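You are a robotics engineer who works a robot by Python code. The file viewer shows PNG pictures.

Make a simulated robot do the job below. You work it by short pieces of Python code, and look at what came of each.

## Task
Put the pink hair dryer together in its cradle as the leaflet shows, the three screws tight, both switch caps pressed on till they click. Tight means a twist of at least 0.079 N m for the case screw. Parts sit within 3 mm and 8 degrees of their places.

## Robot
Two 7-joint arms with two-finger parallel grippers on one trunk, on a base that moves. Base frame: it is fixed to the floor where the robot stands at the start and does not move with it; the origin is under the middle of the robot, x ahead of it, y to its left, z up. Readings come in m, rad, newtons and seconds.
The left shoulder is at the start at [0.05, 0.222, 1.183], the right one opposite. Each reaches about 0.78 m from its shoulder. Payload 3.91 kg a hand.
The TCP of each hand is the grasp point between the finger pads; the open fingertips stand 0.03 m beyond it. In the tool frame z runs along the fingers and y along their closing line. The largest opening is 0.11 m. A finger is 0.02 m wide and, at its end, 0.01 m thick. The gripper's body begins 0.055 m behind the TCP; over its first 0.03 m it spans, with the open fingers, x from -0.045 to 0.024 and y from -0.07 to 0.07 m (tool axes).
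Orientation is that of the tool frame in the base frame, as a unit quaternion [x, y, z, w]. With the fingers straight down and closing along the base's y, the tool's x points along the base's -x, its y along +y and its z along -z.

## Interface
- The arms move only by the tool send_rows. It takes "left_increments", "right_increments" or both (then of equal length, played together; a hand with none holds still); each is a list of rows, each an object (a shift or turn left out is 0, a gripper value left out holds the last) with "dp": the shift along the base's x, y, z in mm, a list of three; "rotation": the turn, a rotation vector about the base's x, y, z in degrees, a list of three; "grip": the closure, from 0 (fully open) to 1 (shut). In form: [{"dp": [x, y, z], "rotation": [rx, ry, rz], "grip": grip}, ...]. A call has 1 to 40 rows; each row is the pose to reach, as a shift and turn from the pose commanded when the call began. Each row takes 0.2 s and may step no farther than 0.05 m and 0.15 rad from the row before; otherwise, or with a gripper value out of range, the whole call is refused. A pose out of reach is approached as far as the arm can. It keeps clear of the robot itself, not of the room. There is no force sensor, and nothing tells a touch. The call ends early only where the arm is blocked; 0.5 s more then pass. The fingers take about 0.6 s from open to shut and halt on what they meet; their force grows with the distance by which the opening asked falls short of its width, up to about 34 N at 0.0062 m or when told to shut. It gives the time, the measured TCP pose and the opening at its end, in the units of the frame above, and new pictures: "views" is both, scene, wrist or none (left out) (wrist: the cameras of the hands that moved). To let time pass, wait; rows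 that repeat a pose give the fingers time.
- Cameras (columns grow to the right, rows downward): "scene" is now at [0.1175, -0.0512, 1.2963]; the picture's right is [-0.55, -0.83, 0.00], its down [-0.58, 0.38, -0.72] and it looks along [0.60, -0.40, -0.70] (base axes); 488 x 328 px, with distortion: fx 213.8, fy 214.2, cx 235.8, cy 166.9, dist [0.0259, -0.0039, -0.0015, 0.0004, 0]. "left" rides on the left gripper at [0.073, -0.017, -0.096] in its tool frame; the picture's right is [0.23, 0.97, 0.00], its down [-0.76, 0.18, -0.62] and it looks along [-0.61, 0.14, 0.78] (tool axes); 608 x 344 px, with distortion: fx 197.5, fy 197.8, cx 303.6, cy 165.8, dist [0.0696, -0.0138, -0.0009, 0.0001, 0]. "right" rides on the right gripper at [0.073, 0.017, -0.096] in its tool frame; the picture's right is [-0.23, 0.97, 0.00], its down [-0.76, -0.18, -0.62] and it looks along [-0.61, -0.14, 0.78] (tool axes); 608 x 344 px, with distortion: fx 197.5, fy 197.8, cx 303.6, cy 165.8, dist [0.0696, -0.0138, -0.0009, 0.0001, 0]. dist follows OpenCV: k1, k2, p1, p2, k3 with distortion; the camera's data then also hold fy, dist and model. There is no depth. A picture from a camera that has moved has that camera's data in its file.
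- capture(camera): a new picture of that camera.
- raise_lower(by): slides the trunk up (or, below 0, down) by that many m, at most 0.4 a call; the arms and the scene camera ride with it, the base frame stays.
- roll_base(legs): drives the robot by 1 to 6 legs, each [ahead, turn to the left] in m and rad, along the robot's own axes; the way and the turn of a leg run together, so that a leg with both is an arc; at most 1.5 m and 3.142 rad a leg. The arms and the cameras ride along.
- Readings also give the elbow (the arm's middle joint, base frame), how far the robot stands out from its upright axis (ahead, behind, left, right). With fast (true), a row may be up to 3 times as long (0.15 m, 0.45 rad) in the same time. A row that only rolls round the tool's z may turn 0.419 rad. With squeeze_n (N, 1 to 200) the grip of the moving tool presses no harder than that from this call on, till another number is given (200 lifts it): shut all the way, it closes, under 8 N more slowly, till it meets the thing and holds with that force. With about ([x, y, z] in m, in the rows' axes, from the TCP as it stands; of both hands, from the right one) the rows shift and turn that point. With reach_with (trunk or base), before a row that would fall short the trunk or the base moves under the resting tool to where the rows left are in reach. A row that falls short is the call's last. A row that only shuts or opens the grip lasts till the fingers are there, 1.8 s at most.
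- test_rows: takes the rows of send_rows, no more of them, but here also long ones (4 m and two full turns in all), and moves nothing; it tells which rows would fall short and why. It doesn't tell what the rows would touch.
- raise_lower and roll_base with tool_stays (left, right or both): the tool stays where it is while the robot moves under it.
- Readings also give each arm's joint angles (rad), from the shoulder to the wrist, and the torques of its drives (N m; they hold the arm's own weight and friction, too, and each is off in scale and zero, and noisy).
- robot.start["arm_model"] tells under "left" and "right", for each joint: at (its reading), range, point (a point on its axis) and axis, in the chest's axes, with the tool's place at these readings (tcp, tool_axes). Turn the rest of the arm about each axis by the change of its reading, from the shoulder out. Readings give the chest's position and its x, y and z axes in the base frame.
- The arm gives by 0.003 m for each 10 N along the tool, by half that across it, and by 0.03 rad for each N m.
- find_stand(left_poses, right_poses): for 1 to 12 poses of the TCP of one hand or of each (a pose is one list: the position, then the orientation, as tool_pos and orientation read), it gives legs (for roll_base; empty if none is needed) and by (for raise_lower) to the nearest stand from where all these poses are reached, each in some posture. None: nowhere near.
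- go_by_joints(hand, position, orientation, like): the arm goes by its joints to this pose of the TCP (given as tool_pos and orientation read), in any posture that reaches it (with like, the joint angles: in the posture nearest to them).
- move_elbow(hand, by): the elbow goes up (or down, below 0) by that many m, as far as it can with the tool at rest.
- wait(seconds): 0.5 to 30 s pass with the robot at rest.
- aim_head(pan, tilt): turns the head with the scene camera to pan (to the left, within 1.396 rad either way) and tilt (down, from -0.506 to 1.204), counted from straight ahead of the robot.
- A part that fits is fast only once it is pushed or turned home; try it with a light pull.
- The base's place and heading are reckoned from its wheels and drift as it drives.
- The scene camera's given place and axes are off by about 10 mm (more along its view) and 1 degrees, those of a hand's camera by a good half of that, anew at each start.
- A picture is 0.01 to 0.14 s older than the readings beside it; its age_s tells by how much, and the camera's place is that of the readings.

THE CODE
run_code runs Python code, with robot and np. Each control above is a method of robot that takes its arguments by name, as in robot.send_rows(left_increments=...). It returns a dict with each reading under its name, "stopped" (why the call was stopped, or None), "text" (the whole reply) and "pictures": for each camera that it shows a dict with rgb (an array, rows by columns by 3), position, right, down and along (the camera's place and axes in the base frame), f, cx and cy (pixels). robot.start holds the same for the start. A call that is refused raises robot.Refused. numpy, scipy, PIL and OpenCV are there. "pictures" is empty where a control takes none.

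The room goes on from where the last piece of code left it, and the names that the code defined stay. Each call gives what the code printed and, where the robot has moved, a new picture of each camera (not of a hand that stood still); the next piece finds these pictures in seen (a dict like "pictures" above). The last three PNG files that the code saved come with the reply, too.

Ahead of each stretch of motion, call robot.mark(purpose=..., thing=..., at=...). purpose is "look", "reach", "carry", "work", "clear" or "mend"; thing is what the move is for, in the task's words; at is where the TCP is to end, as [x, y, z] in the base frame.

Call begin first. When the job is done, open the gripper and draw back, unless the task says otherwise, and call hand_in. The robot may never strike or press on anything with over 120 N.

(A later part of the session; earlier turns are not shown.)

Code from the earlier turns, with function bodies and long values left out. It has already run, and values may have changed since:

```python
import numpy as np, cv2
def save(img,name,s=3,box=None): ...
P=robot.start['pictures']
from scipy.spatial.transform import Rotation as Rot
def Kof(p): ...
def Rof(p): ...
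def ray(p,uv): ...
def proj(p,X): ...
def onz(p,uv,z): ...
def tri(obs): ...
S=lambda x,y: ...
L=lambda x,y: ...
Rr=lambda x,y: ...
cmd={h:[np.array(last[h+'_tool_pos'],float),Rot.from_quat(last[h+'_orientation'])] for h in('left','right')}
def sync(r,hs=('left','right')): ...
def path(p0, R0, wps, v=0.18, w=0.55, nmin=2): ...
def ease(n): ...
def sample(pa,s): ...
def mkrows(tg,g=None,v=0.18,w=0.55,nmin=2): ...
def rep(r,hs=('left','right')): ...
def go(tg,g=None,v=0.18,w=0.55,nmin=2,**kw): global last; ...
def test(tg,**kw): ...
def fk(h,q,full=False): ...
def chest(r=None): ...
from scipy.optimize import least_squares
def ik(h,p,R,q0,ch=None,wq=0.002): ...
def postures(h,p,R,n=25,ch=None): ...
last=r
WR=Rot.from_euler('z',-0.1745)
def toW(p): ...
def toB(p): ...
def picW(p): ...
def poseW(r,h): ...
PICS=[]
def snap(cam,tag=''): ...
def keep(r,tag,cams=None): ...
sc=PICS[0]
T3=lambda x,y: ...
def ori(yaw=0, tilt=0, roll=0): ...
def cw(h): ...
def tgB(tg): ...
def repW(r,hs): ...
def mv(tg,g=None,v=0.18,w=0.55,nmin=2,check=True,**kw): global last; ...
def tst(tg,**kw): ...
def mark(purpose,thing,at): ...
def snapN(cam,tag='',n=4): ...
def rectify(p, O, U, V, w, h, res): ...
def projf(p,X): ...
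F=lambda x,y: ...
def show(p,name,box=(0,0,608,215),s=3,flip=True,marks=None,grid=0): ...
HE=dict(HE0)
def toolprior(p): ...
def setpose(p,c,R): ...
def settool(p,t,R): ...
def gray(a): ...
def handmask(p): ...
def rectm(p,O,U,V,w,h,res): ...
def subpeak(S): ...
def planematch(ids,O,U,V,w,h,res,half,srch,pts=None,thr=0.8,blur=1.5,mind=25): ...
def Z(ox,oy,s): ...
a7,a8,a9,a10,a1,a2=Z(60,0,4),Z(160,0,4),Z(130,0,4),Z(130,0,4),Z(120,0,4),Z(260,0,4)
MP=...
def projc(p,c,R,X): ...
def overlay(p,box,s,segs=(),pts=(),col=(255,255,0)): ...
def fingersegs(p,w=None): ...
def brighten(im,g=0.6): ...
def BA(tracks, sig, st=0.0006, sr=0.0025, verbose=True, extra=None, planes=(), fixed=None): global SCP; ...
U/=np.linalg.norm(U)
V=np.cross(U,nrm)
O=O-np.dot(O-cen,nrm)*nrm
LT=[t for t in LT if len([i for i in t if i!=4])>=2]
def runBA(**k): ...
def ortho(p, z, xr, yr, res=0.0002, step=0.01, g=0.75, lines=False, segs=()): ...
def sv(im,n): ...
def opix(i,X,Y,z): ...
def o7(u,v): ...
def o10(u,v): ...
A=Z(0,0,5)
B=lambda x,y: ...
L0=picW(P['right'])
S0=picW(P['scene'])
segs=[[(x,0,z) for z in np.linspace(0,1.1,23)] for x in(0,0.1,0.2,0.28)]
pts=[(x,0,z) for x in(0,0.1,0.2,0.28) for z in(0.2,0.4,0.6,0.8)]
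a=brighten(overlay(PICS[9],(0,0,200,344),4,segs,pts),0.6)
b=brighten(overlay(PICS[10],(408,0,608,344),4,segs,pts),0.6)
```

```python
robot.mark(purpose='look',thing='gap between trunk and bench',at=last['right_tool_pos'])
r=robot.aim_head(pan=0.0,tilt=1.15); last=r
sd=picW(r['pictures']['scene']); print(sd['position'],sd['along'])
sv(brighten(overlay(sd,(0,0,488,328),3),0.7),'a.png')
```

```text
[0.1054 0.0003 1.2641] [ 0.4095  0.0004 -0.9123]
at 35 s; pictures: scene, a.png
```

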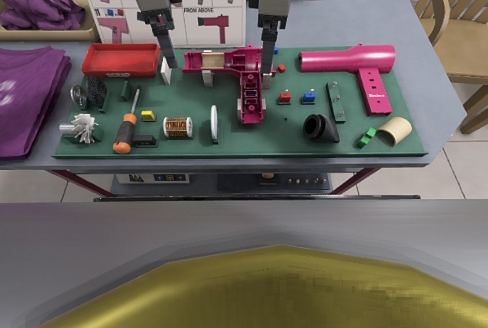

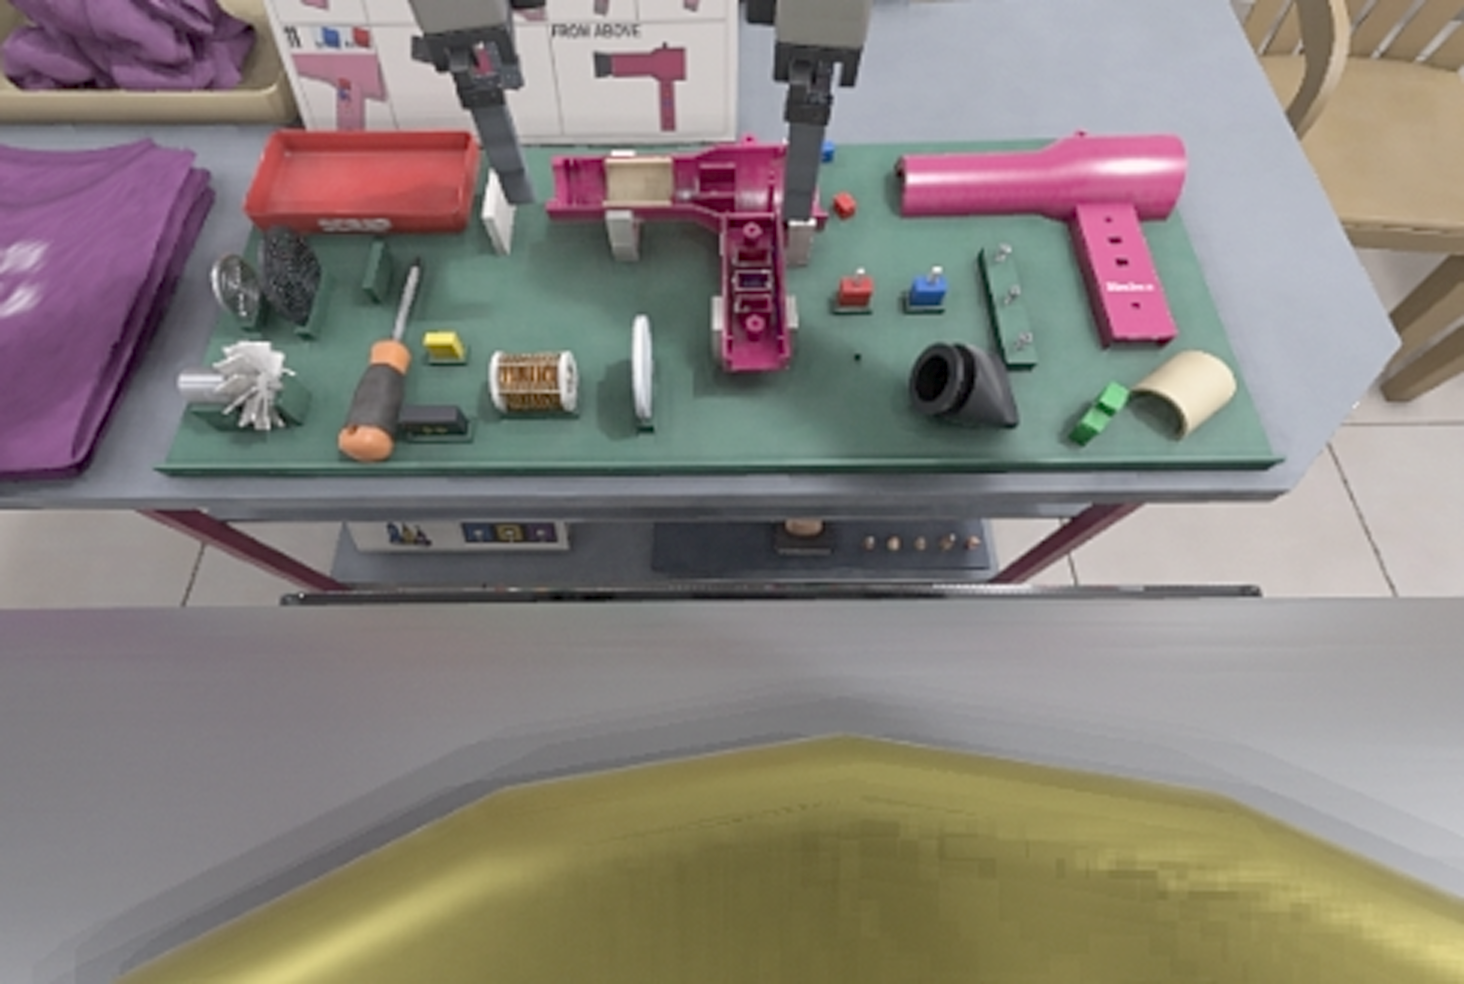

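```python
def tri_rays(rs):
    A=np.zeros((3,3));b=np.zeros(3)
    for o,d in rs: M=np.eye(3)-np.outer(d,d);A+=M;b+=M@o
    X=np.linalg.solve(A,b); return X,[np.linalg.norm(np.cross(X-o,d)) for o,d in rs]
m=np.array([1,-1,1])
for a,b in(((335,366),(1153,168)),((378,511),(1112,343)),((148,331),(1360,113)),((358,328),(1128,136)),((410,450),(1090,285))):
    r9=ray(PICS[9],tuple(A(*a))); r10=ray(PICS[10],tuple(B(*b)))
    print(tri_rays([r9,(r10[0]*m,r10[1]*m)]),r9[1],r10[1])
print(PICS[9]['position'],PICS[10]['position'])
print(onz(L0,(440,14),0.06),onz(L0,(480,2),0.15))
```

```text
(array([ 0.0815, -0.0908,  0.6004]), [np.float64(4.477231023053247e-05), np.float64(4.477231023052129e-05)]) [-0.5759 -0.4525 -0.6809] [-0.5967  0.3465 -0.7238]
(array([ 0.0887, -0.1511,  0.6101]), [np.float64(0.0007549659115071482), np.float64(0.0007549659115071992)]) [-0.5498 -0.5246 -0.65  ] [-0.5757  0.4313 -0.6947]
(array([ 0.0388, -0.0906,  0.6209]), [np.float64(8.902244653515968e-05), np.float64(8.902244653518165e-05)]) [-0.6262 -0.4445 -0.6406] [-0.6506  0.3397 -0.6792]
(array([ 0.0669, -0.0894,  0.568 ]), [np.float64(0.00019718277536223385), np.float64(0.00019718277536228245)]) [-0.5719 -0.4319 -0.6974] [-0.5906  0.3282 -0.7372]
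(array([ 0.0677, -0.1473,  0.5644]), [np.float64(0.0028864341131969546), np.float64(0.0028864341131969212)]) [-0.5463 -0.492  -0.6779] [-0.5729  0.3996 -0.7156]
[0.4836 0.2252 1.0759] [ 0.4681 -0.1337  1.0692]
[0.0605 0.435  0.06  ] [0.0281 0.535  0.15  ]
at 35 s; pictures: none, as the robot has not moved
```

```python
mark('reach','stand closer to the cradle',(0.57,-0.06,0.975))
r=robot.aim_head(pan=0.0,tilt=0.78)
b0=np.array(last['robot x, y, heading'])
r=robot.roll_base(legs=[[0.07,0]]); last=r; print(r['text'])
for h in('left','right'): print(h,poseW(r,h)[0]-cw(h)[0],np.degrees((poseW(r,h)[1]*cw(h)[1].inv()).as_rotvec()))
```

```text
time_s: 37.9
left_tool_pos: [0.6536, -0.3183, 0.9747]
left_orientation: [0.706, 0.708, -0.002, 0.002]
left_width: 0.1099
left_joint angles: [1.499, 0.527, -1.513, 1.388, 1.51, -1.576, -0.538]
left_joint torques: [12.71, 0.21, 5.34, 0.23, 0.08, -0.11, -0.01]
left_elbow: [0.488, -0.0765, 1.1607]
right_tool_pos: [0.5979, -0.5199, 0.9753]
right_orientation: [-0.574, 0.819, -0.001, -0.001]
right_width: 0.1098
right_joint angles: [1.566, 0.326, -1.616, 1.37, 1.573, -1.525, -0.349]
right_joint torques: [15.97, -0.07, 5.77, -0.37, 0.02, -0.02, 0.0]
right_elbow: [0.3982, -0.7269, 1.1778]
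trunk travel left (down, up): [-0.423, 0.059]
robot x, y, heading: [0.1095, -0.374, -0.176]
stands out: [0.592, 0.293, 0.419, 0.361]
chest position: [0.1139, -0.3758, 1.1814]
chest axes: [[0.9852, -0.1712, -0.0006], [0.1712, 0.9852, 0.0], [0.0006, -0.0001, 1.0]]
head pan, tilt: [-0.002, 0.78]
left [ 0.0695 -0.0002 -0.0003] [-0.3192 -0.0563  0.1602]
right [0.0697 0.0016 0.0003] [-0.162   0.      0.0479]
at 38 s; pictures: scene, right, left
```

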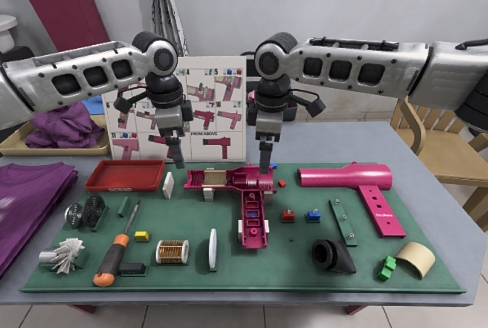

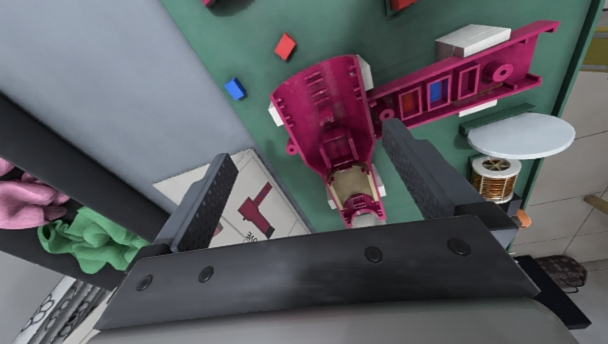

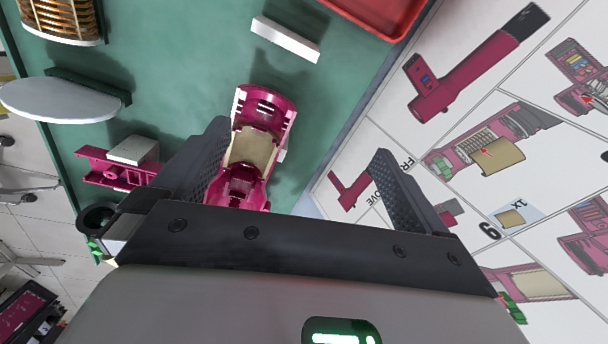

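```python
for h in('left','right'): cmd[h][0]=cmd[h][0]+WR.apply([0.0696,0,0])
l5=snapN('left','after roll'); r3=snapN('right','after roll')
for p in(l5,r3): settool(p,*toolprior(p)); p['ep']=1
def opatch(p,X,half,res,U=(0,-1,0),V=(-1,0,0),blur=1.0):
    U=np.array(U,float);V=np.array(V,float); a=(np.arange(2*half+1)-half)*res
    Xs=np.array(X)+a[None,:,None]*U+a[:,None,None]*V; uv=projf(p,Xs.reshape(-1,3)).reshape(len(a),len(a),2).astype(np.float32)
    if 'mask' not in p: p['mask']=handmask(p)
    ok=cv2.remap(p['mask'],uv[...,0],uv[...,1],cv2.INTER_NEAREST)
    if 'f32' not in p: p['f32']=np.sqrt(p['rgb'].astype(np.float32)/255)
    return cv2.GaussianBlur(cv2.remap(p['f32'],uv[...,0],uv[...,1],cv2.INTER_CUBIC),(0,0),blur),ok
def transfer(pr_,uv,X,pn,half=12,srch=10,res=0.00025,U=(0,-1,0),V=(-1,0,0)):
    n=np.cross(U,V); o,d=ray(pr_,tuple(uv)); Xr=o+d*np.dot(X-o,n)/np.dot(d,n)
    Tm,ok=opatch(pr_,Xr,half,res,U,V)
    if not ok.all(): return None,0
    Sx,ok=opatch(pn,X,half+srch,res,U,V)
    if not ok[srch-2:-srch+2,srch-2:-srch+2].all(): return None,0
    pk,mx=subpeak(cv2.matchTemplate(Sx,Tm,cv2.TM_CCOEFF_NORMED))
    if pk is None: return None,0
    return projf(pn,X+res*((pk[0]-srch)*np.array(U)+(pk[1]-srch)*np.array(V)))[0],mx
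def autotracks(ids,z,xr,yr,thr=0.88,tol=0.003,srch=10):
    out=[];Xs=[]
    for i in ids:
        im=rectify(PICS[i],(xr[1],yr[1],z),(0,-1,0),(-1,0,0),yr[1]-yr[0],xr[1]-xr[0],0.00025)
        mk=cv2.erode(rectm(PICS[i],(xr[1],yr[1],z),(0,-1,0),(-1,0,0),yr[1]-yr[0],xr[1]-xr[0],0.00025).astype(np.uint8),np.ones((31,31)),borderValue=0)
        c=cv2.goodFeaturesToTrack(cv2.GaussianBlur(np.sqrt(im[...,0].astype(np.float32)),(0,0),1.5),150,0.04,14,mask=mk,blockSize=11)
        if c is None: continue
        for u,v in c[:,0]:
            X=np.array([xr[1]-v*.00025,yr[1]-u*.00025,z])
            if Xs and np.min(np.linalg.norm(np.array(Xs)[:,:2]-X[:2],axis=1))<0.003: continue
            t={i:projf(PICS[i],X)[0]}
            for j in ids:
                if j!=i:
                    uv,mx=transfer(PICS[i],t[i],X,PICS[j],srch=srch)
                    if mx>thr: t[j]=uv
            if len(t)>=3:
                Xt,e=tri([(PICS[j],tuple(v)) for j,v in t.items()])
                if abs(Xt[2]-z)<tol and np.abs(e).max()<2.0: out.append(t);Xs.append(Xt)
    return out,np.array(Xs)
AT,AX=autotracks([7,12,10,9,11,8,2,1],0.8825,(0.365,0.615),(-0.095,0.155)); print(len(AT),{i:sum(i in t for t in AT) for i in range(13)})
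L2=planematch([11,9,6,12,3],O+np.array([0,0.01,0]),U,V,0.43,0.31,0.0005,16,8,thr=0.85,mind=22); L2=[t for t in L2 if 11 in t or 12 in t]; print(len(L2),sum(12 in t for t in L2))
for p in(l5,r3):
    d=[onz(p,tuple(t[p['id']]),x[2])-tri([(PICS[j],tuple(v)) for j,v in t.items() if j<11])[0] for t,x in zip(AT,AX) if p['id'] in t and sum(j<11 for j in t)>=2]
    print(p['id'],len(d),np.median(d,0)*1000)
```

```text
pic 11 left after roll
pic 12 right after roll
131 {0: 0, 1: 56, 2: 68, 3: 0, 4: 0, 5: 0, 6: 0, 7: 63, 8: 84, 9: 33, 10: 94, 11: 34, 12: 96}
37 5
11 33 [ 0.4242  0.1846 -0.024 ]
12 95 [-0.6555  0.0079  0.3037]
at 38 s; pictures: none, as the robot has not moved
```

```python
def G(w): return float(1-w/0.11)
mark('reach','rear grille',(0.46,0.335,0.975))
mv({'left':[((0.50,0.26,0.985),ori(-30,0)),((0.455,0.335,0.975),ori(0,0))],'right':[((0.47,-0.22,0.985),ori(80,0))]},g={'left':G(0.022),'right':G(0.03)},w=0.65)
l6=snapN('left','over grilles'); r4=snapN('right','aside')
for p in(l6,r4): settool(p,*toolprior(p)); p['ep']=1
sv(brighten(overlay(l6,(180,0,460,210),6,fingersegs(l6)),0.7),'a.png')
sv(brighten(overlay(r4,(180,0,460,210),6,fingersegs(r4)),0.7),'b.png')
```

```text
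t 40.9 stopped None
  left [0.454  0.3365 0.9734] err mm [-1.   1.5 -1.6] deg [-0.19 -0.48  0.01] w 0.0221 
    q [1.419, 1.295, -1.456, 1.988, 1.517, -1.55, 0.689] tq [6.94, 0.38, 5.21, 0.03, 0.14, -0.22, -0.04]
  right [ 0.469  -0.2187  0.9858] err mm [-1.   1.3  0.8] deg [-0.32 -0.16 -0.11] w 0.0298 
    q [1.576, 0.97, -1.602, 2.004, 1.557, -1.548, -0.36] tq [11.38, -0.45, 5.91, -0.46, 0.07, -0.11, 0.0]
pic 13 left over grilles
pic 14 right aside
at 41 s; pictures: scene, right, left, a.png, b.png
```

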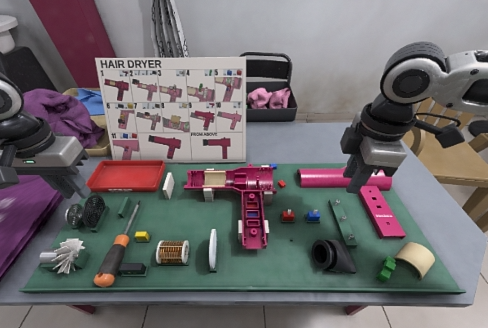

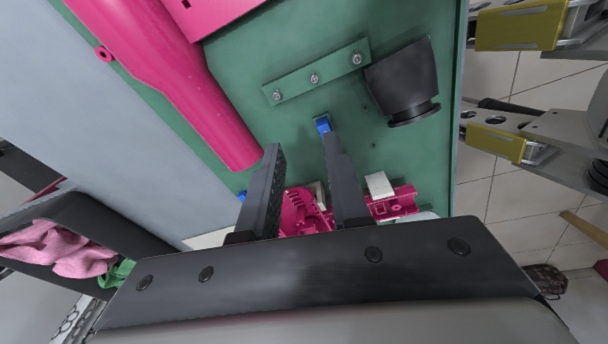

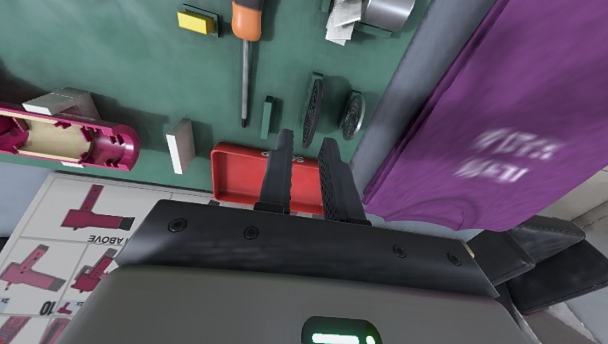

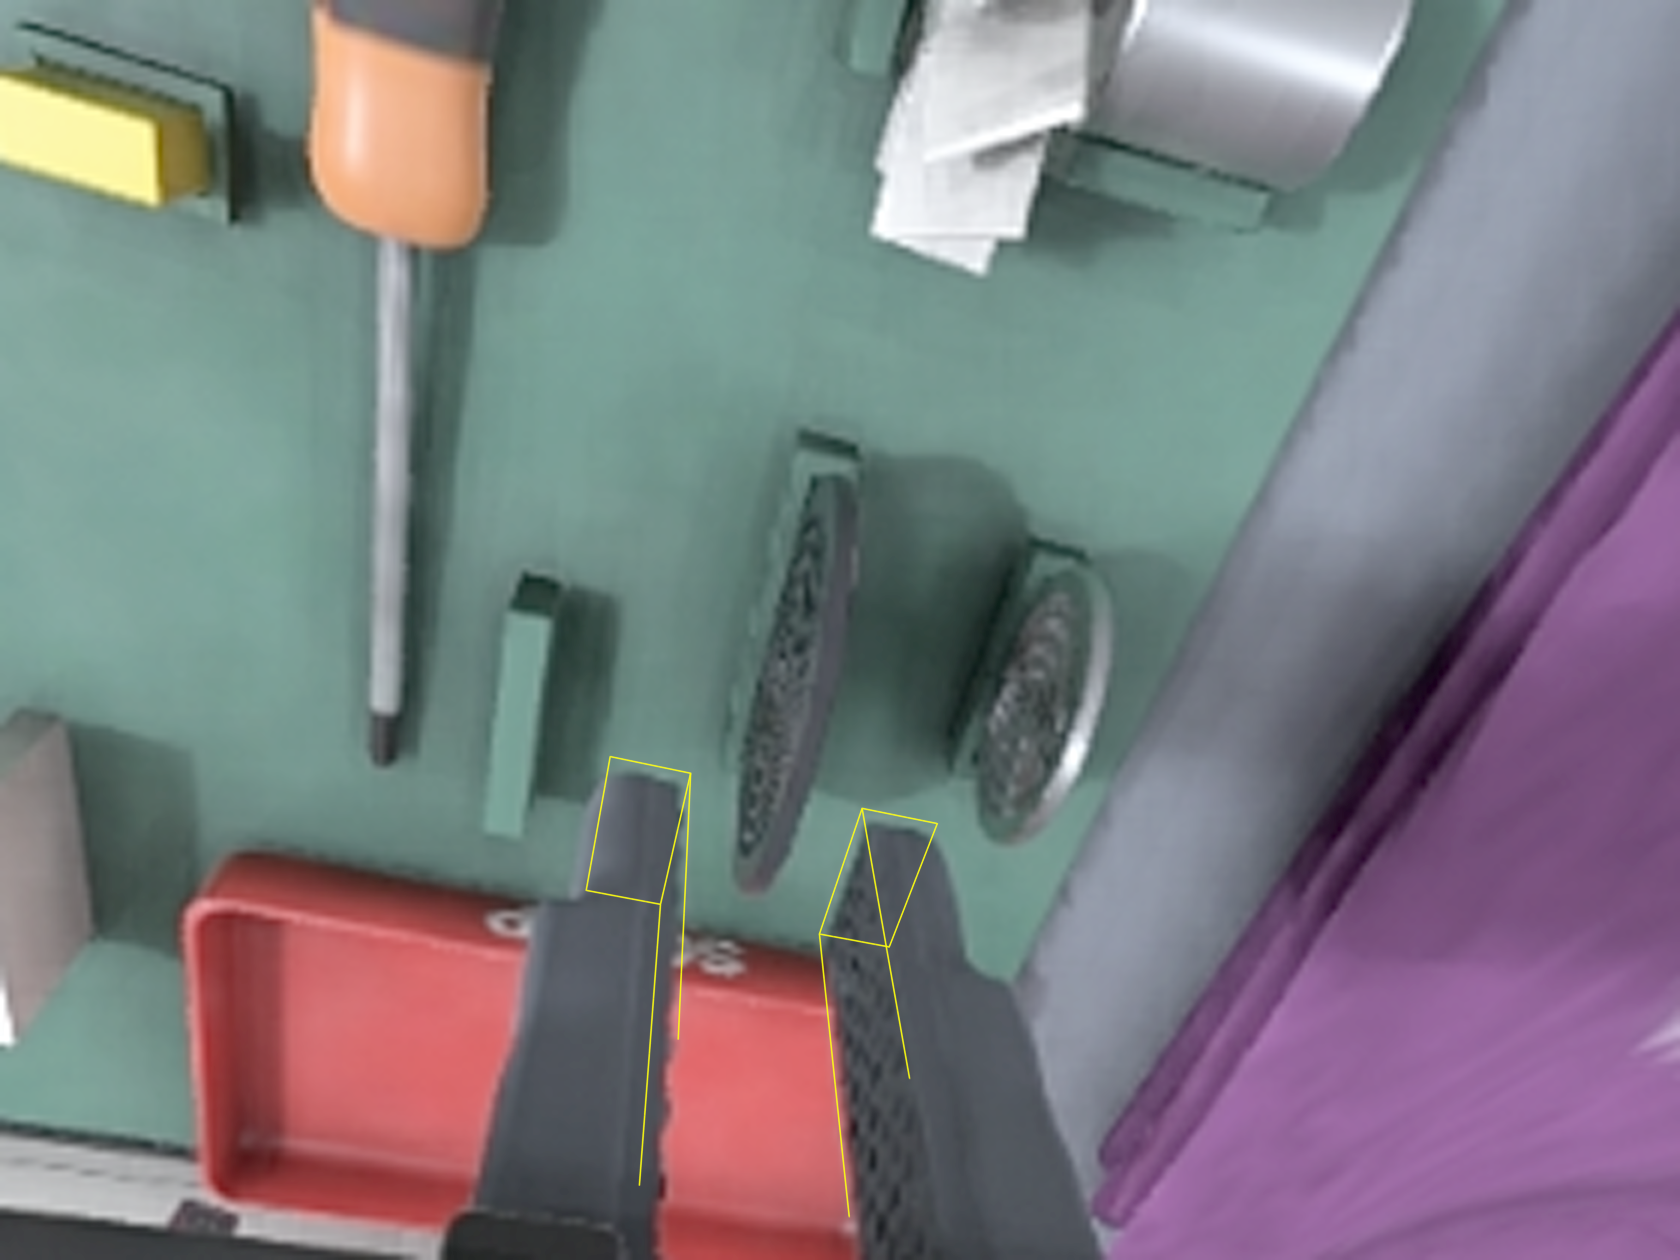

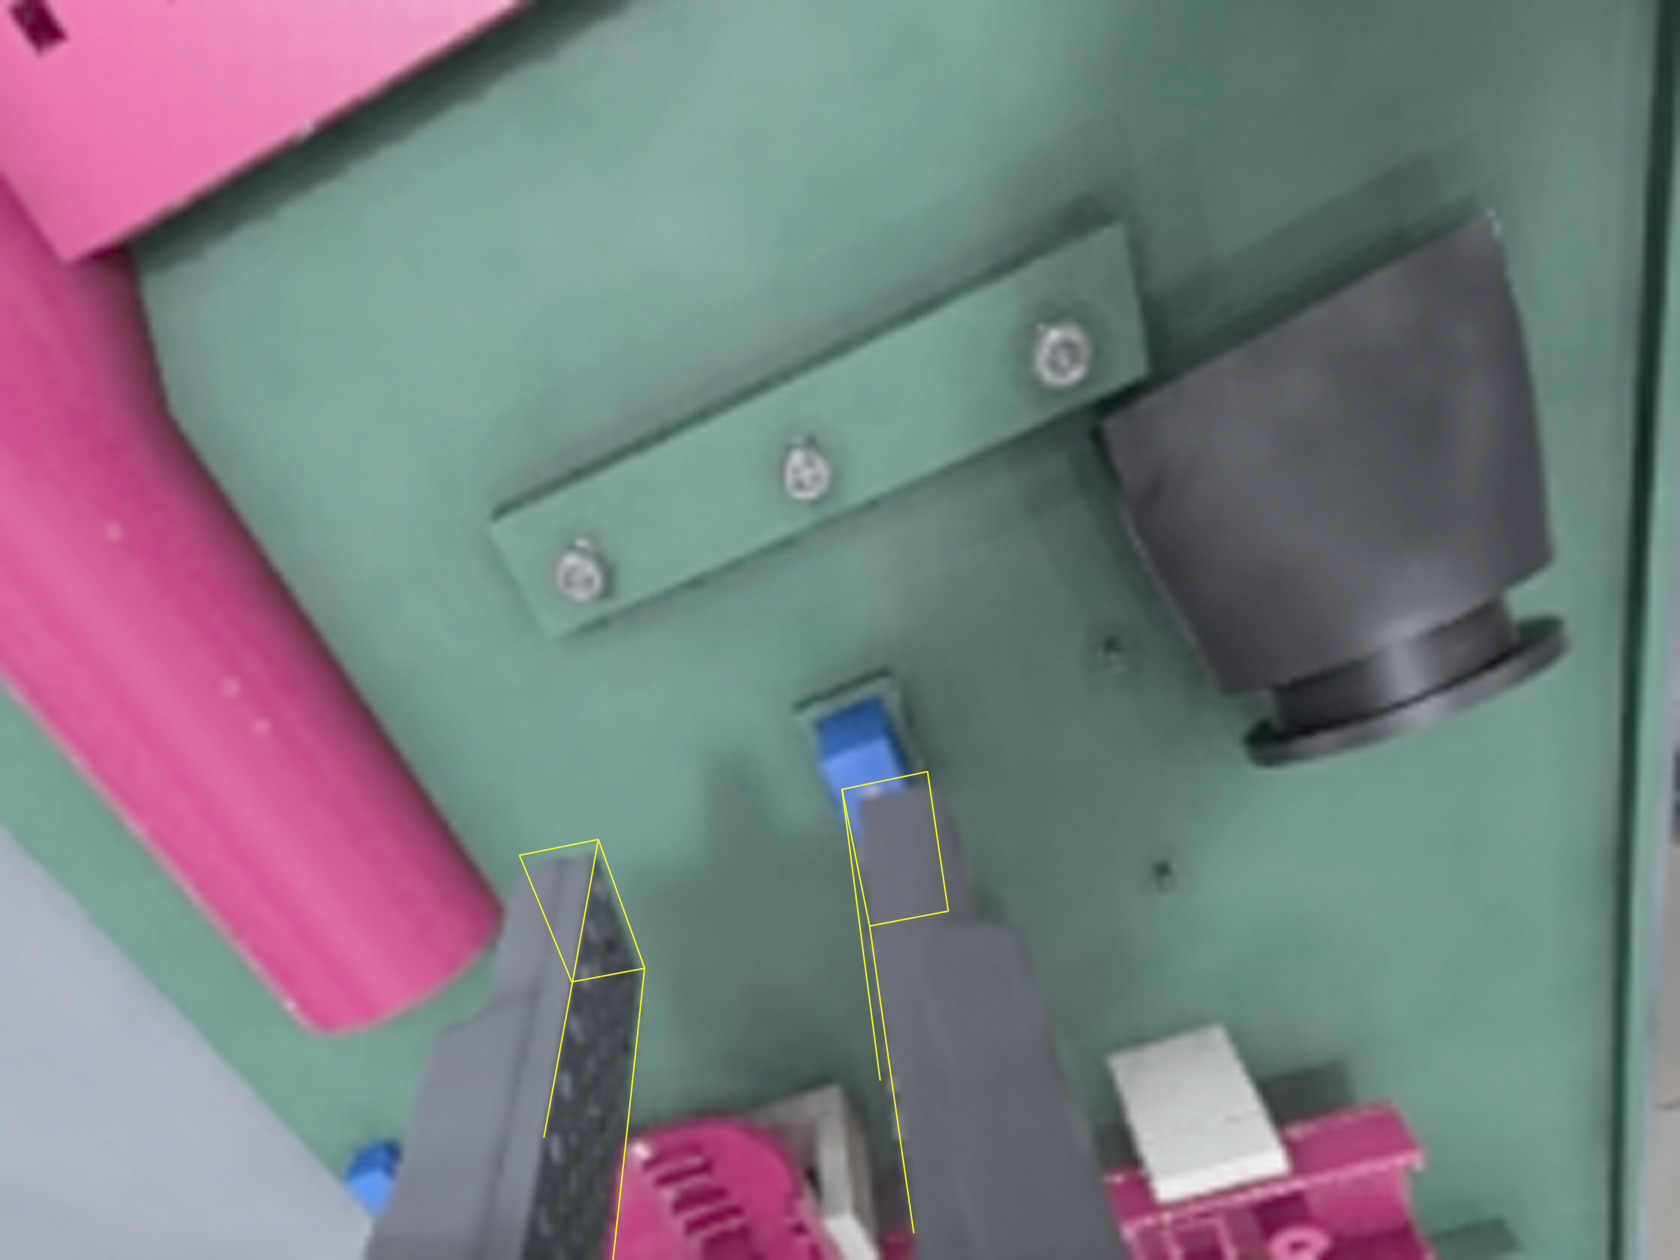

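```python
ml=np.mean([PICS[i]['rgb']/PICS[i]['rgb'][235:250,280:380].mean() for i in(1,3,6,7,9,11,13)],0); mr=np.mean([PICS[i]['rgb']/PICS[i]['rgb'][250:275,240:340].mean() for i in(2,8,10,12,14)],0)
def crop(m,c,h=14,s=14): 
    x,y=c; a=m[y-h:y+h,x-h:x+h]; a=np.clip(a/np.median(a)*128,0,255).astype(np.uint8); return cv2.resize(a,None,fx=s,fy=s,interpolation=cv2.INTER_CUBIC)
cl=[(177,225),(251,233),(400,251),(454,258)]; cr=[(144,282),(206,274),(374,254),(458,246)]
sv(np.vstack([np.hstack([crop(ml,c) for c in cl]),np.hstack([crop(mr,c) for c in cr])]),'a.png')
def cc(p,c,h=16,s=12):
    x,y=c; return brighten(cv2.resize(p['rgb'][y-h:y+h,x-h:x+h],None,fx=s,fy=s,interpolation=cv2.INTER_CUBIC),0.7)
sv(np.vstack([np.hstack([cc(PICS[3],(222,127)),cc(PICS[3],(380,160)),cc(PICS[13],(284,140)),cc(PICS[13],(331,150))]),np.hstack([cc(PICS[12],(226,165)),cc(PICS[12],(395,131)),cc(PICS[14],(272,155)),cc(PICS[14],(333,143))])]),'b.png')
```

```text
at 41 s; pictures: a.png, b.png
```

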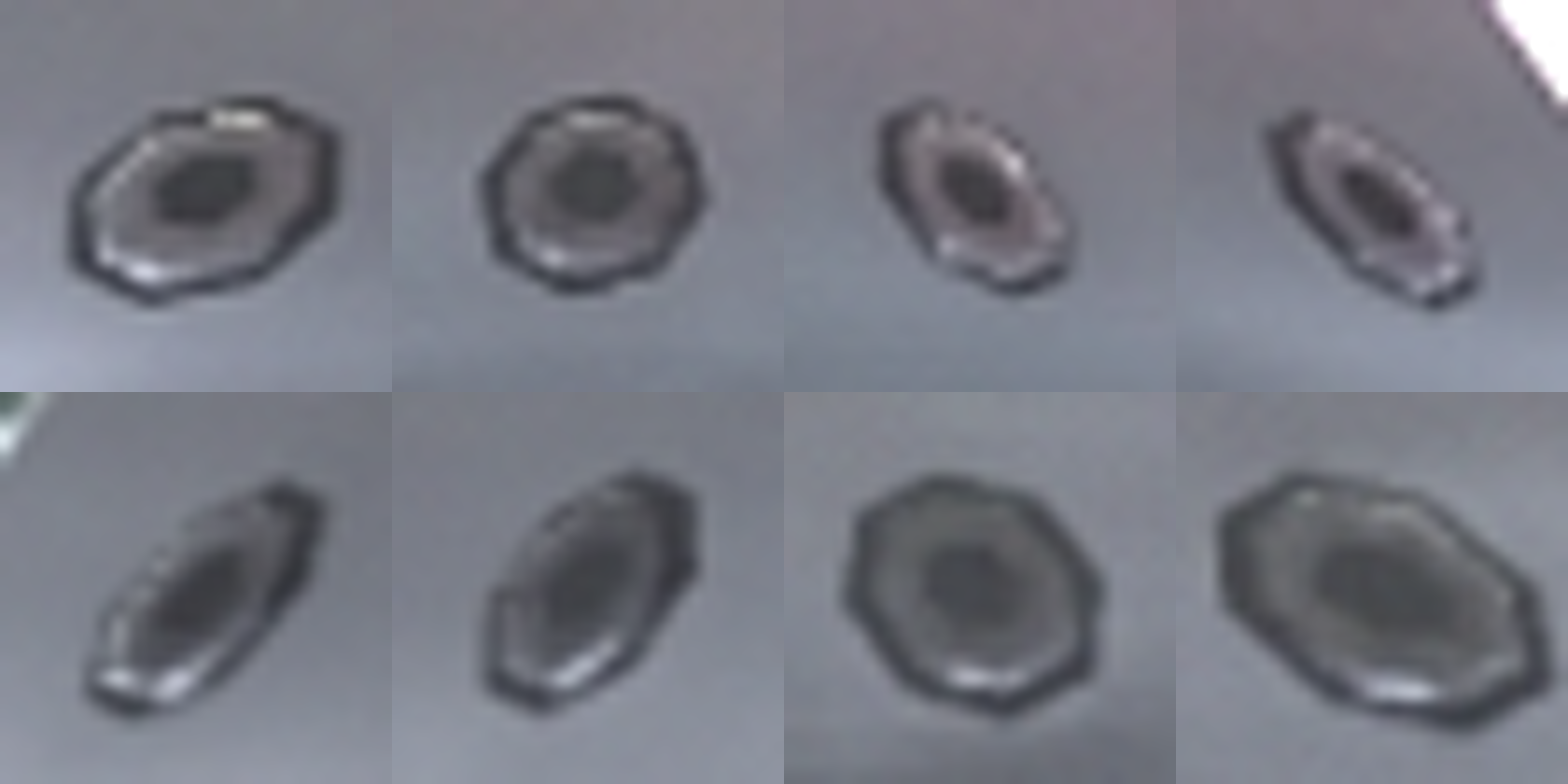

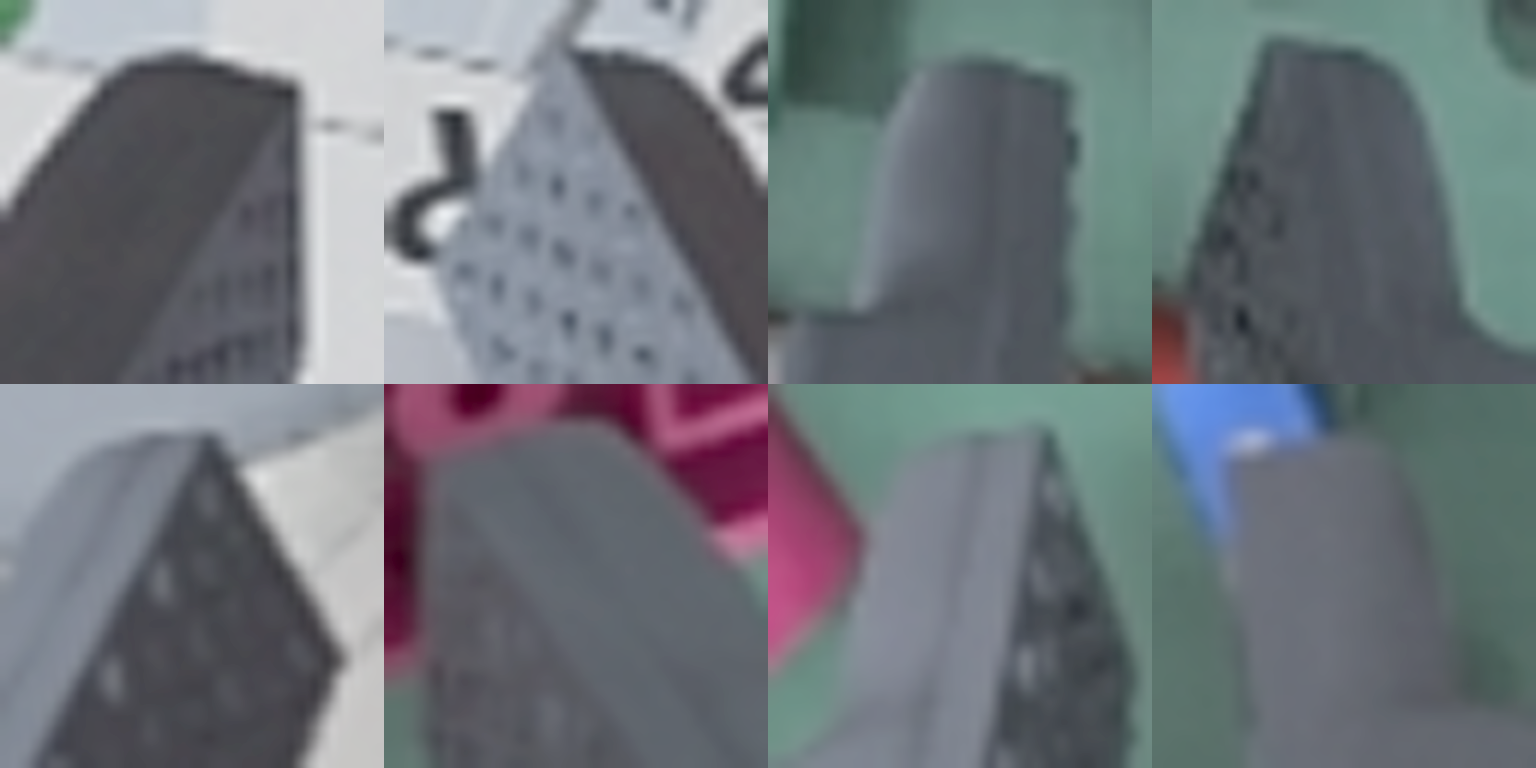

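```python
def cz(c,xy,h,s): return np.array([c[0]-h+(xy[0]+.5)/s-.5,c[1]-h+(xy[1]+.5)/s-.5])
sl=[cz(c,xy,14,14) for c,xy in zip(cl,[(205,200),(201,196),(192.5,199),(196.5,210)])]
sr_=[cz(c,xy,14,14) for c,xy in zip(cr,[(206,207),(197,201),(190,203),(208.5,210)])]
# feature: list of (hand,uv,side,halfwidth)
GF={'so':[('left',sl[0],-1,0),('left',sl[3],1,0),('right',sr_[0],-1,0),('right',sr_[3],1,0)],
    'si':[('left',sl[1],-1,0),('left',sl[2],1,0),('right',sr_[1],-1,0),('right',sr_[2],1,0)],
    'tip':[('left',cz((222,127),(301,80),16,12),-1,.055),('left',cz((380,160),(182,46),16,12),1,.055),('left',cz((284,140),(302,77),16,12),-1,.011),('left',cz((331,150),(116,38),16,12),1,.011),
           ('right',cz((226,165),(210,46),16,12),-1,.0549),('right',cz((395,131),(40,78),16,12),1,.0549),('right',cz((272,155),(279,42),16,12),-1,.0149),('right',cz((333,143),(73,76),16,12),1,.0149)],
    'far':[('left',cz((380,160),(48,250),16,12),1,.055),('right',cz((226,165),(346,278),16,12),-1,.0549),('right',cz((272,155),(370,288),16,12),-1,.0149)]}
def und(uv,p=PICS[1]):
    n=cv2.undistortPointsIter(np.array([[uv]],float),Kof(p),np.array(p['dist'],float),None,None,(3,50,1e-9))[0,0]; d=np.array([n[0],n[1],1.]); return d/np.linalg.norm(d)
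GFd={k:[(h,und(uv),s,hw) for h,uv,s,hw in v] for k,v in GF.items()}
GX={}
def extra(he):
    out=[]
    for k,v in GFd.items():
        rs=[]
        for h,d,s,hw in v:
            m=np.array([1,s,1]); rs.append((he[h][0]*m-[0,hw,0],he[h][1].apply(d)*m))
        A_=np.zeros((3,3));b=np.zeros(3)
        for o,d in rs: M=np.eye(3)-np.outer(d,d);A_+=M;b+=M@o
        X=np.linalg.solve(A_,b); GX[k]=X
        for o,d in rs: out.append(np.cross((X-o)/np.linalg.norm(X-o),d)*220/0.4)
    return np.concatenate(out)
print(np.round(extra(HE)*0.4,1),GX)
EP=np.zeros(3)
def runBA(verbose=True):
    names=list(MP); rim=[names.index(n) for n in('frontN','frontF','junc')]+[names.index('rib%d'%k) for k in range(10)]
    tr=list(MP.values())+LT+L2+AT; n0=len(MP); n1=n0+len(LT)+len(L2)
    X=BA(tr,[0.4]*n0+[0.25]*(n1-n0)+[0.35]*len(AT),planes=[(list(range(n0,n1)),0.0002,False),(rim,0.0003,True)],extra=extra,verbose=verbose)
    global AX; AX=X[n1:]
    return dict(zip(names,X))
MP['rearF'].pop(7,None)
b13=Z(180,0,6)
MP['scr1'][14]=b13(1061,354); MP['scr2'][14]=b13(805,473); MP['scr3']={14:b13(579,574),2:a2(471,403),8:a8(303,651)}
MP['stopNL'][13]=np.array([167.3,134.8]) if False else MP['stopNL'][7]; MP['stopNL'].pop(13)
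for j in(13,14):
    for t,x in zip(AT,AX):
        i=min(t,key=lambda i:np.linalg.norm(PICS[i]['position']-PICS[j]['position'])); uv,mx=transfer(PICS[i],t[i],x,PICS[j],half=14)
        if mx>0.9: t[j]=uv
L2+=[t for t in planematch([13,7,6,2,1],O+np.array([0,0.01,0]),U,V,0.43,0.31,0.0005,14,8,thr=0.85,mind=22,blur=3) if 13 in t]
PT=runBA(); extra(HE); print(GX); print(np.round(extra(HE)*0.4,1))
for k,x in PT.items(): print(k,x,end='; ')
```

```text
[ 0.1 -0.2  0.3 -0.6 -0.1 -0.8  0.7  0.2  0.8 -0.1  0.1 -0.3  0.3 -0.4  0.5 -0.6 -0.1 -0.9  0.7  0.2  1.  -0.2  0.3 -0.5  0.   0.2 -0.  -0.6  0.1
 -0.4  0.1  0.4  0.1  0.1  0.   0.1  0.3 -0.2  0.3 -0.2 -0.4  0.   0.7 -0.2  0.5 -0.5  0.1 -0.3  0.2  1.1 -0.5  0.  -0.7  0.4 -0.2 -0.5 -0. ] {'so': array([ 0.022 ,  0.0465, -0.0655]), 'si': array([ 0.0222,  0.0255, -0.0656]), 'tip': array([0.0086, 0.0013, 0.029 ]), 'far': array([-0.009 , -0.0001,  0.0273])}
cost 449 n 1618 it 5
left [ 7.44 -5.41 -5.06] [-0.79 -0.36 -0.06] sd [0.36 0.21 0.75] [0.06 0.07 0.07]
right [6.6  1.85 2.24] [ 0.01 -0.17 -0.02] sd [0.36 0.2  0.76] [0.06 0.07 0.07]
scene [-19.05   3.5    1.86] [1.01 0.45 0.23] sd [1.72 2.42 3.14] [0.12 0.27 0.17]
0 scene 4 med 0.43 max 0.59
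1 left 75 med 0.25 max 1.47 [-0.32  0.29  0.46] [0.07 0.05 0.02]
2 right 154 med 0.09 max 1.25 [ 0.16 -0.09  0.08] [-0.02 -0.02  0.03]
3 left 54 med 0.03 max 0.16 [-0.11  0.11  0.3 ] [-0.06 -0.   -0.1 ]
4 scene 112 med 0.09 max 0.46
6 left 140 med 0.04 max 0.41 [-0.04 -0.43 -0.25] [-0.05  0.06 -0.13]
7 left 98 med 0.13 max 1.69 [-0.29 -0.09  0.11] [0.11 0.16 0.08]
8 right 108 med 0.16 max 1.87 [ 0.48  0.54 -0.16] [-0.12 -0.1  -0.05]
9 left 106 med 0.05 max 1.11 [ 0.18  0.06 -0.53] [-0.   -0.06  0.06]
10 right 111 med 0.15 max 2.24 [-0.23 -0.21  0.01] [0.   0.1  0.06]
11 left 70 med 0.09 max 1.33 [-0.18 -0.08  0.02] [-0.01  0.03  0.03]
12 right 101 med 0.18 max 2.02 [ 0.28  0.03 -0.35] [ 0.02 -0.02  0.01]
13 left 27 med 0.08 max 4.19 [-0.03 -0.11  0.53] [-0.12 -0.19 -0.05]
14 right 29 med 0.18 max 0.69 [ 0.14 -0.02 -0.21] [-0.03 -0.02 -0.08]
{'so': array([ 0.023 ,  0.0462, -0.0657]), 'si': array([ 0.0231,  0.0253, -0.0658]), 'tip': array([0.0093, 0.0012, 0.0287]), 'far': array([-0.0093,  0.0008,  0.0285])}
[ 0.   0.   0.  -0.1 -0.1 -0.   0.2  0.2 -0.  -0.1 -0.1 -0.  -0.  -0.2  0.  -0.1  0.  -0.2  0.1  0.1  0.1  0.   0.   0.   0.  -0.   0.  -0.3 -0.2
 -0.  -0.2  0.1 -0.1  0.3 -0.3  0.2 -0.1  0.1 -0.1  0.2 -0.2  0.2  0.2  0.2  0.1 -0.2  0.4 -0.1  0.5  0.8 -0.1 -0.4 -0.5  0.  -0.1 -0.4 -0. ]
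stopNL [0.5227 0.1991 0.8753]; stopFL [0.5823 0.199  0.8756]; stopFR [0.5824 0.1908 0.8759]; lug [ 0.6003 -0.0251  0.8813]; frontN [0.522  0.1447 0.8821]; frontF [0.5828 0.1446 0.8823]; rearF [ 0.5921 -0.0862  0.8839]; boss1 [ 0.4034 -0.024   0.8829]; boss2 [ 0.4953 -0.0252  0.8843]; redstem [ 0.4614 -0.1103  0.8734]; bluestem [ 0.4611 -0.1696  0.8734]; postF_NL [0.5134 0.0943 0.8806]; postR_NL [ 0.5025 -0.0555  0.8806]; junc [0.5105 0.0013 0.8821]; scr1 [ 0.4061 -0.2351  0.8571]; scr2 [ 0.4512 -0.2352  0.8571]; rib0 [ 0.5846 -0.052   0.8823]; rib1 [ 0.5846 -0.0611  0.8822]; rib2 [ 0.5845 -0.0731  0.8822]; rib3 [ 0.5846 -0.08    0.8822]; rib4 [ 0.5185 -0.052   0.8823]; rib5 [ 0.5185 -0.061   0.8822]; rib6 [ 0.5183 -0.073   0.8822]; rib7 [ 0.5184 -0.08    0.8822]; rib8 [0.5688 0.0022 0.8823]; rib9 [0.5352 0.0024 0.8823]; scr3 [ 0.4963 -0.2352  0.8559];
at 41 s; pictures: none, as the robot has not moved
```

```python
def circ(c,ax,R,a0=0,a1=360,n=73):
    ax=np.array(ax,float);ax/=np.linalg.norm(ax); u=np.cross(ax,[0,0,1.]) if abs(ax[2])<0.9 else np.cross(ax,[0,1.,0]); u/=np.linalg.norm(u); v=np.cross(u,ax)
    a=np.radians(np.linspace(a0,a1,n))[:,None]; return np.array(c)+R*(np.cos(a)*u+np.sin(a)*v)
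def boxsegs(c,s,R=None):
    R=R or Rot.identity(); v=lambda a,b,d:np.array(c)+R.apply(np.array([a,b,d])*np.array(s)/2)
    return [[v(-1,-1,d),v(1,-1,d),v(1,1,d),v(-1,1,d),v(-1,-1,d)] for d in(-1,1)]+[[v(a,b,-1),v(a,b,1)] for a in(-1,1) for b in(-1,1)]
def around(p,X,rad,size=600,segs=(),pts=(),g=0.7,ticks=True):
    c=projf(p,np.array(X))[0]; d=np.linalg.norm(np.array(X)-p['position']); cc_=(np.array(X)-p['position'])@Rof(p)
    h=int(np.ceil(rad*p['f']/cc_[2]*1.15)); H,Wd=p['rgb'].shape[:2]; h=min(h,H//2-1); s=size/(2*h)
    x0=int(np.clip(round(c[0])-h,0,Wd-2*h)); y0=int(np.clip(round(c[1])-h,0,H-2*h))
    q=dict(p); q['rgb']=brighten(p['rgb'],g); im=overlay(q,(x0,y0,x0+2*h,y0+2*h),s,segs,pts); im=cv2.resize(im,(size,size)) if im.shape[0]!=size else im
    cv2.putText(im,str(p['id']),(4,16),0,0.55,(255,255,255),1,cv2.LINE_AA)
    return im,(p,x0,y0,s)
VIEW={}
def multi(ids,X,rad,size=600,segs=(),pts=(),g=0.7,name='a.png',cols=3):
    ims=[];vs=[]
    for i in ids:
        im,v=around(PICS[i],X,rad,size,segs(PICS[i]) if callable(segs) else segs,pts,g); ims.append(im); vs.append(v)
    cols=min(cols,len(ims))
    while len(ims)%cols: ims.append(np.zeros_like(ims[0]))
    sv(np.vstack([np.hstack(ims[k:k+cols]) for k in range(0,len(ims),cols)]),name); VIEW[name[0]]=(vs,size,cols)
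def pk(x,y,name='a'):
    vs,size,cols=VIEW[name]; k=int(y//size)*cols+int(x//size); p,x0,y0,s=vs[k]
    return p,(x0+(x%size+.5)/s-.5,y0+(y%size+.5)/s-.5)
def tp(*xy,name='a'):
    X,e=tri([pk(x,y,name) for x,y in xy]); print(np.round(X*1000,1),[a.tolist() for a in e]); return X
def cdist(p,uv,curve):
    c=projf(p,np.array(curve)); a=c[:-1];b=c[1:]; d=b-a; t=np.clip(np.sum((uv-a)*d,1)/(np.sum(d*d,1)+1e-12),0,1); e=uv-(a+t[:,None]*d); n=np.linalg.norm(e,axis=1); k=np.argmin(n)
    return n[k]*np.sign(d[k,0]*e[k,1]-d[k,1]*e[k,0])
def fitc(model,x0,picks,prior=None):
    # picks: (curve key,(p,uv)); x in mm / deg
    x0=np.array(x0,float); prior=np.array(prior if prior is not None else [20]*len(x0),float)
    def f(x):
        m=model(x); return np.concatenate([[cdist(p,np.array(uv),m[k])/0.3 for k,(p,uv) in picks],(x-x0)/prior])
    s=least_squares(f,x0,loss='soft_l1',f_scale=2,diff_step=None,x_scale=1); sd=np.sqrt(np.diag(np.linalg.inv(s.jac.T@s.jac)))
    print('fit',np.round(s.x,2),'sd',np.round(sd,2),'\n res px',np.round(s.fun[:len(picks)]*0.3,1)); return s.x
def disc(x):
    c=np.array(x[:3])/1000; ax=np.array([np.sin(np.radians(x[5])),1,np.sin(np.radians(x[6]))]) if len(x)>5 else np.array([0,1.,0])
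    return {'+':circ(c+ax*x[4]/2000,ax,x[3]/1000),'-':circ(c-ax*x[4]/2000,ax,x[3]/1000)}
multi([13,7,1],(0.462,0.345,0.872),0.06,650)
```

```text
at 41 s; pictures: a.png
```

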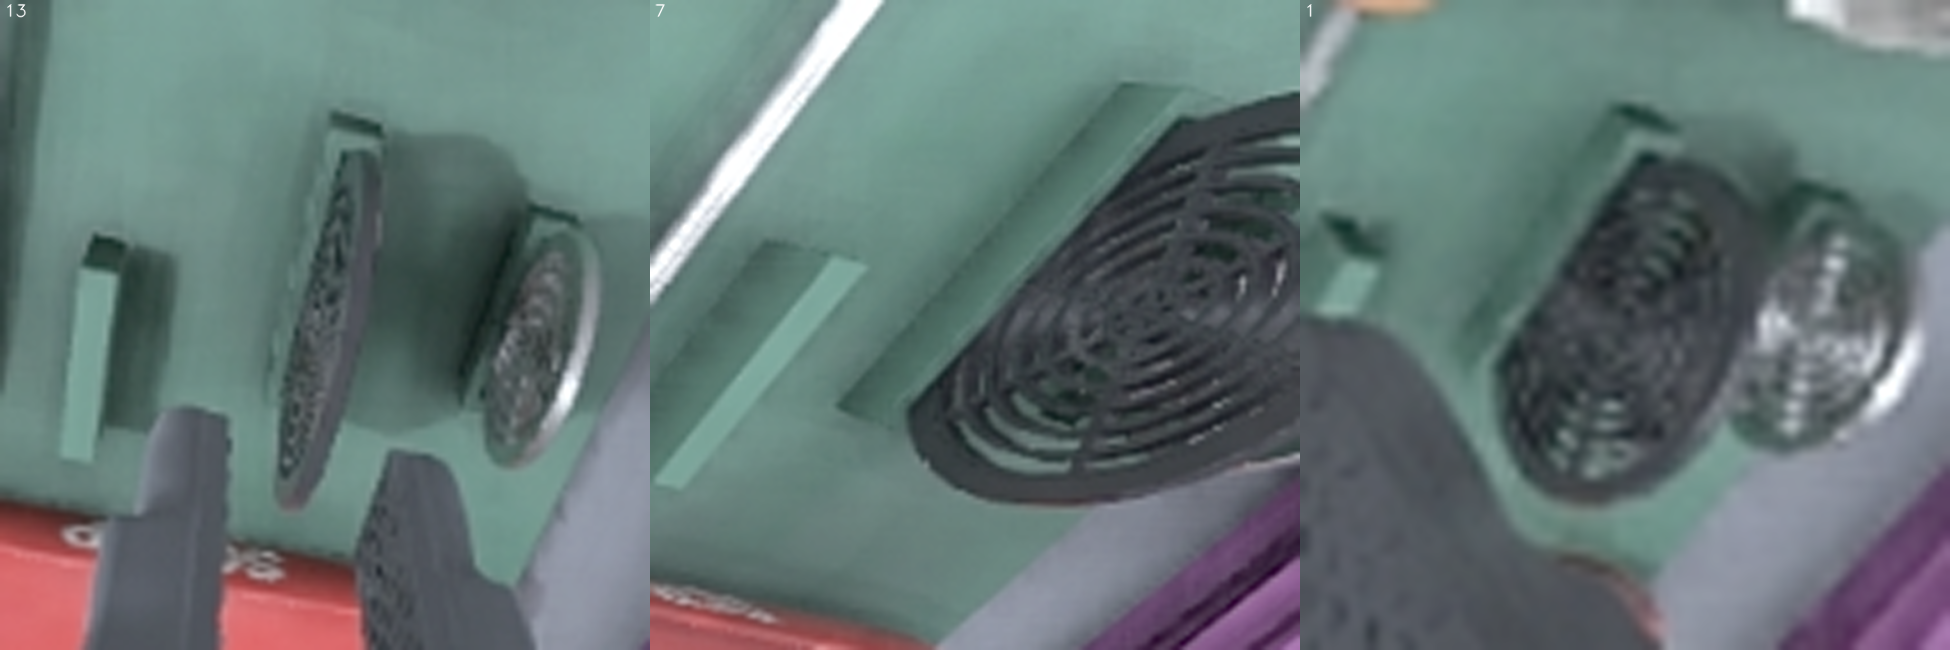

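```python
def cdist(p,uv,curve,hull=False):
    c=projf(p,np.array(curve))
    if hull:
        c=c[cv2.convexHull(c.astype(np.float32),returnPoints=False)[:,0]]; c=np.vstack([c,c[:1]])
    a=c[:-1];b=c[1:]; d=b-a; t=np.clip(np.sum((uv-a)*d,1)/(np.sum(d*d,1)+1e-12),0,1); e=uv-(a+t[:,None]*d); n=np.linalg.norm(e,axis=1); k=np.argmin(n)
    return n[k]*np.sign(d[k,0]*e[k,1]-d[k,1]*e[k,0])
def fitc(model,x0,picks,prior=None):
    x0=np.array(x0,float); prior=np.array(prior if prior is not None else [20]*len(x0),float)
    def f(x,mk=None):
        out=[];cache={}
        for k,(p,uv) in picks:
            if p['id'] not in cache: cache[p['id']]=model(x,p) if model.__code__.co_argcount>1 else model(x)
            m=cache[p['id']]
            if k.startswith('S'): out.append(cdist(p,np.array(uv),np.vstack([m[j] for j in (k[1:].split(',') if len(k)>1 else m)]),True)/0.3)
            elif np.ndim(m[k])==1: out+=list((projf(p,m[k])[0]-uv)/0.3)
            else: out.append(cdist(p,np.array(uv),m[k])/0.3)
        return np.concatenate([out,(x-x0)/prior])
    s=least_squares(f,x0,loss='soft_l1',f_scale=2,jac='3-point',diff_step=None); sd=np.sqrt(np.diag(np.linalg.inv(s.jac.T@s.jac)))
    print('fit',np.round(s.x,2),'sd',np.round(sd,2),'\n res px',np.round(s.fun[:-len(x0)]*0.3,1)); return s.x
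def PK(k,*xy,name='a'): return [(k,pk(x,y,name)) for x,y in xy]
xr_=fitc(disc,[462,330,873,37,4],PK('S',(381,170),(380,230),(358,335),(334,425),(305,503),(288,512),(276,470),(285,380),(362,151),(922,460),(970,492),(1050,507),(1150,493),(1245,468),(1250,102),(1510,450),(1580,503),(1660,485),(1700,165),(1745,200)))
xf_=fitc(disc,[462,370,863,26.5,4],PK('S',(565,233),(592,255),(600,300),(588,365),(560,425),(530,460),(508,467),(488,445),(1790,452),(1850,432),(1900,385),(1918,325),(1905,255),(1745,430)))
multi([13,7,1],(0.462,0.345,0.872),0.06,650,list(disc(xr_).values())+list(disc(xf_).values()))
```

```text
fit [464.42 344.45 872.07  37.05   3.19] sd [0.15 0.18 0.34 0.13 0.33] 
 res px [-0.3 -0.6  0.3  0.5  0.2 -0.1  0.3 -0.1  0.4 -0.3  0.1 -0.   0.4 -1.2 -0.2  0.3  0.3  0.1  0.1  0. ]
fit [462.05 389.9  859.76  24.73  14.63] sd [ 0.49  9.62  1.07  0.35 19.23] 
 res px [-0.4  0.8 -0.2 -0.4  0.1 -0.  -1.4  2.  -0.5  0.  -0.3  0.2  0.3  0.9]
at 41 s; pictures: a.png
```

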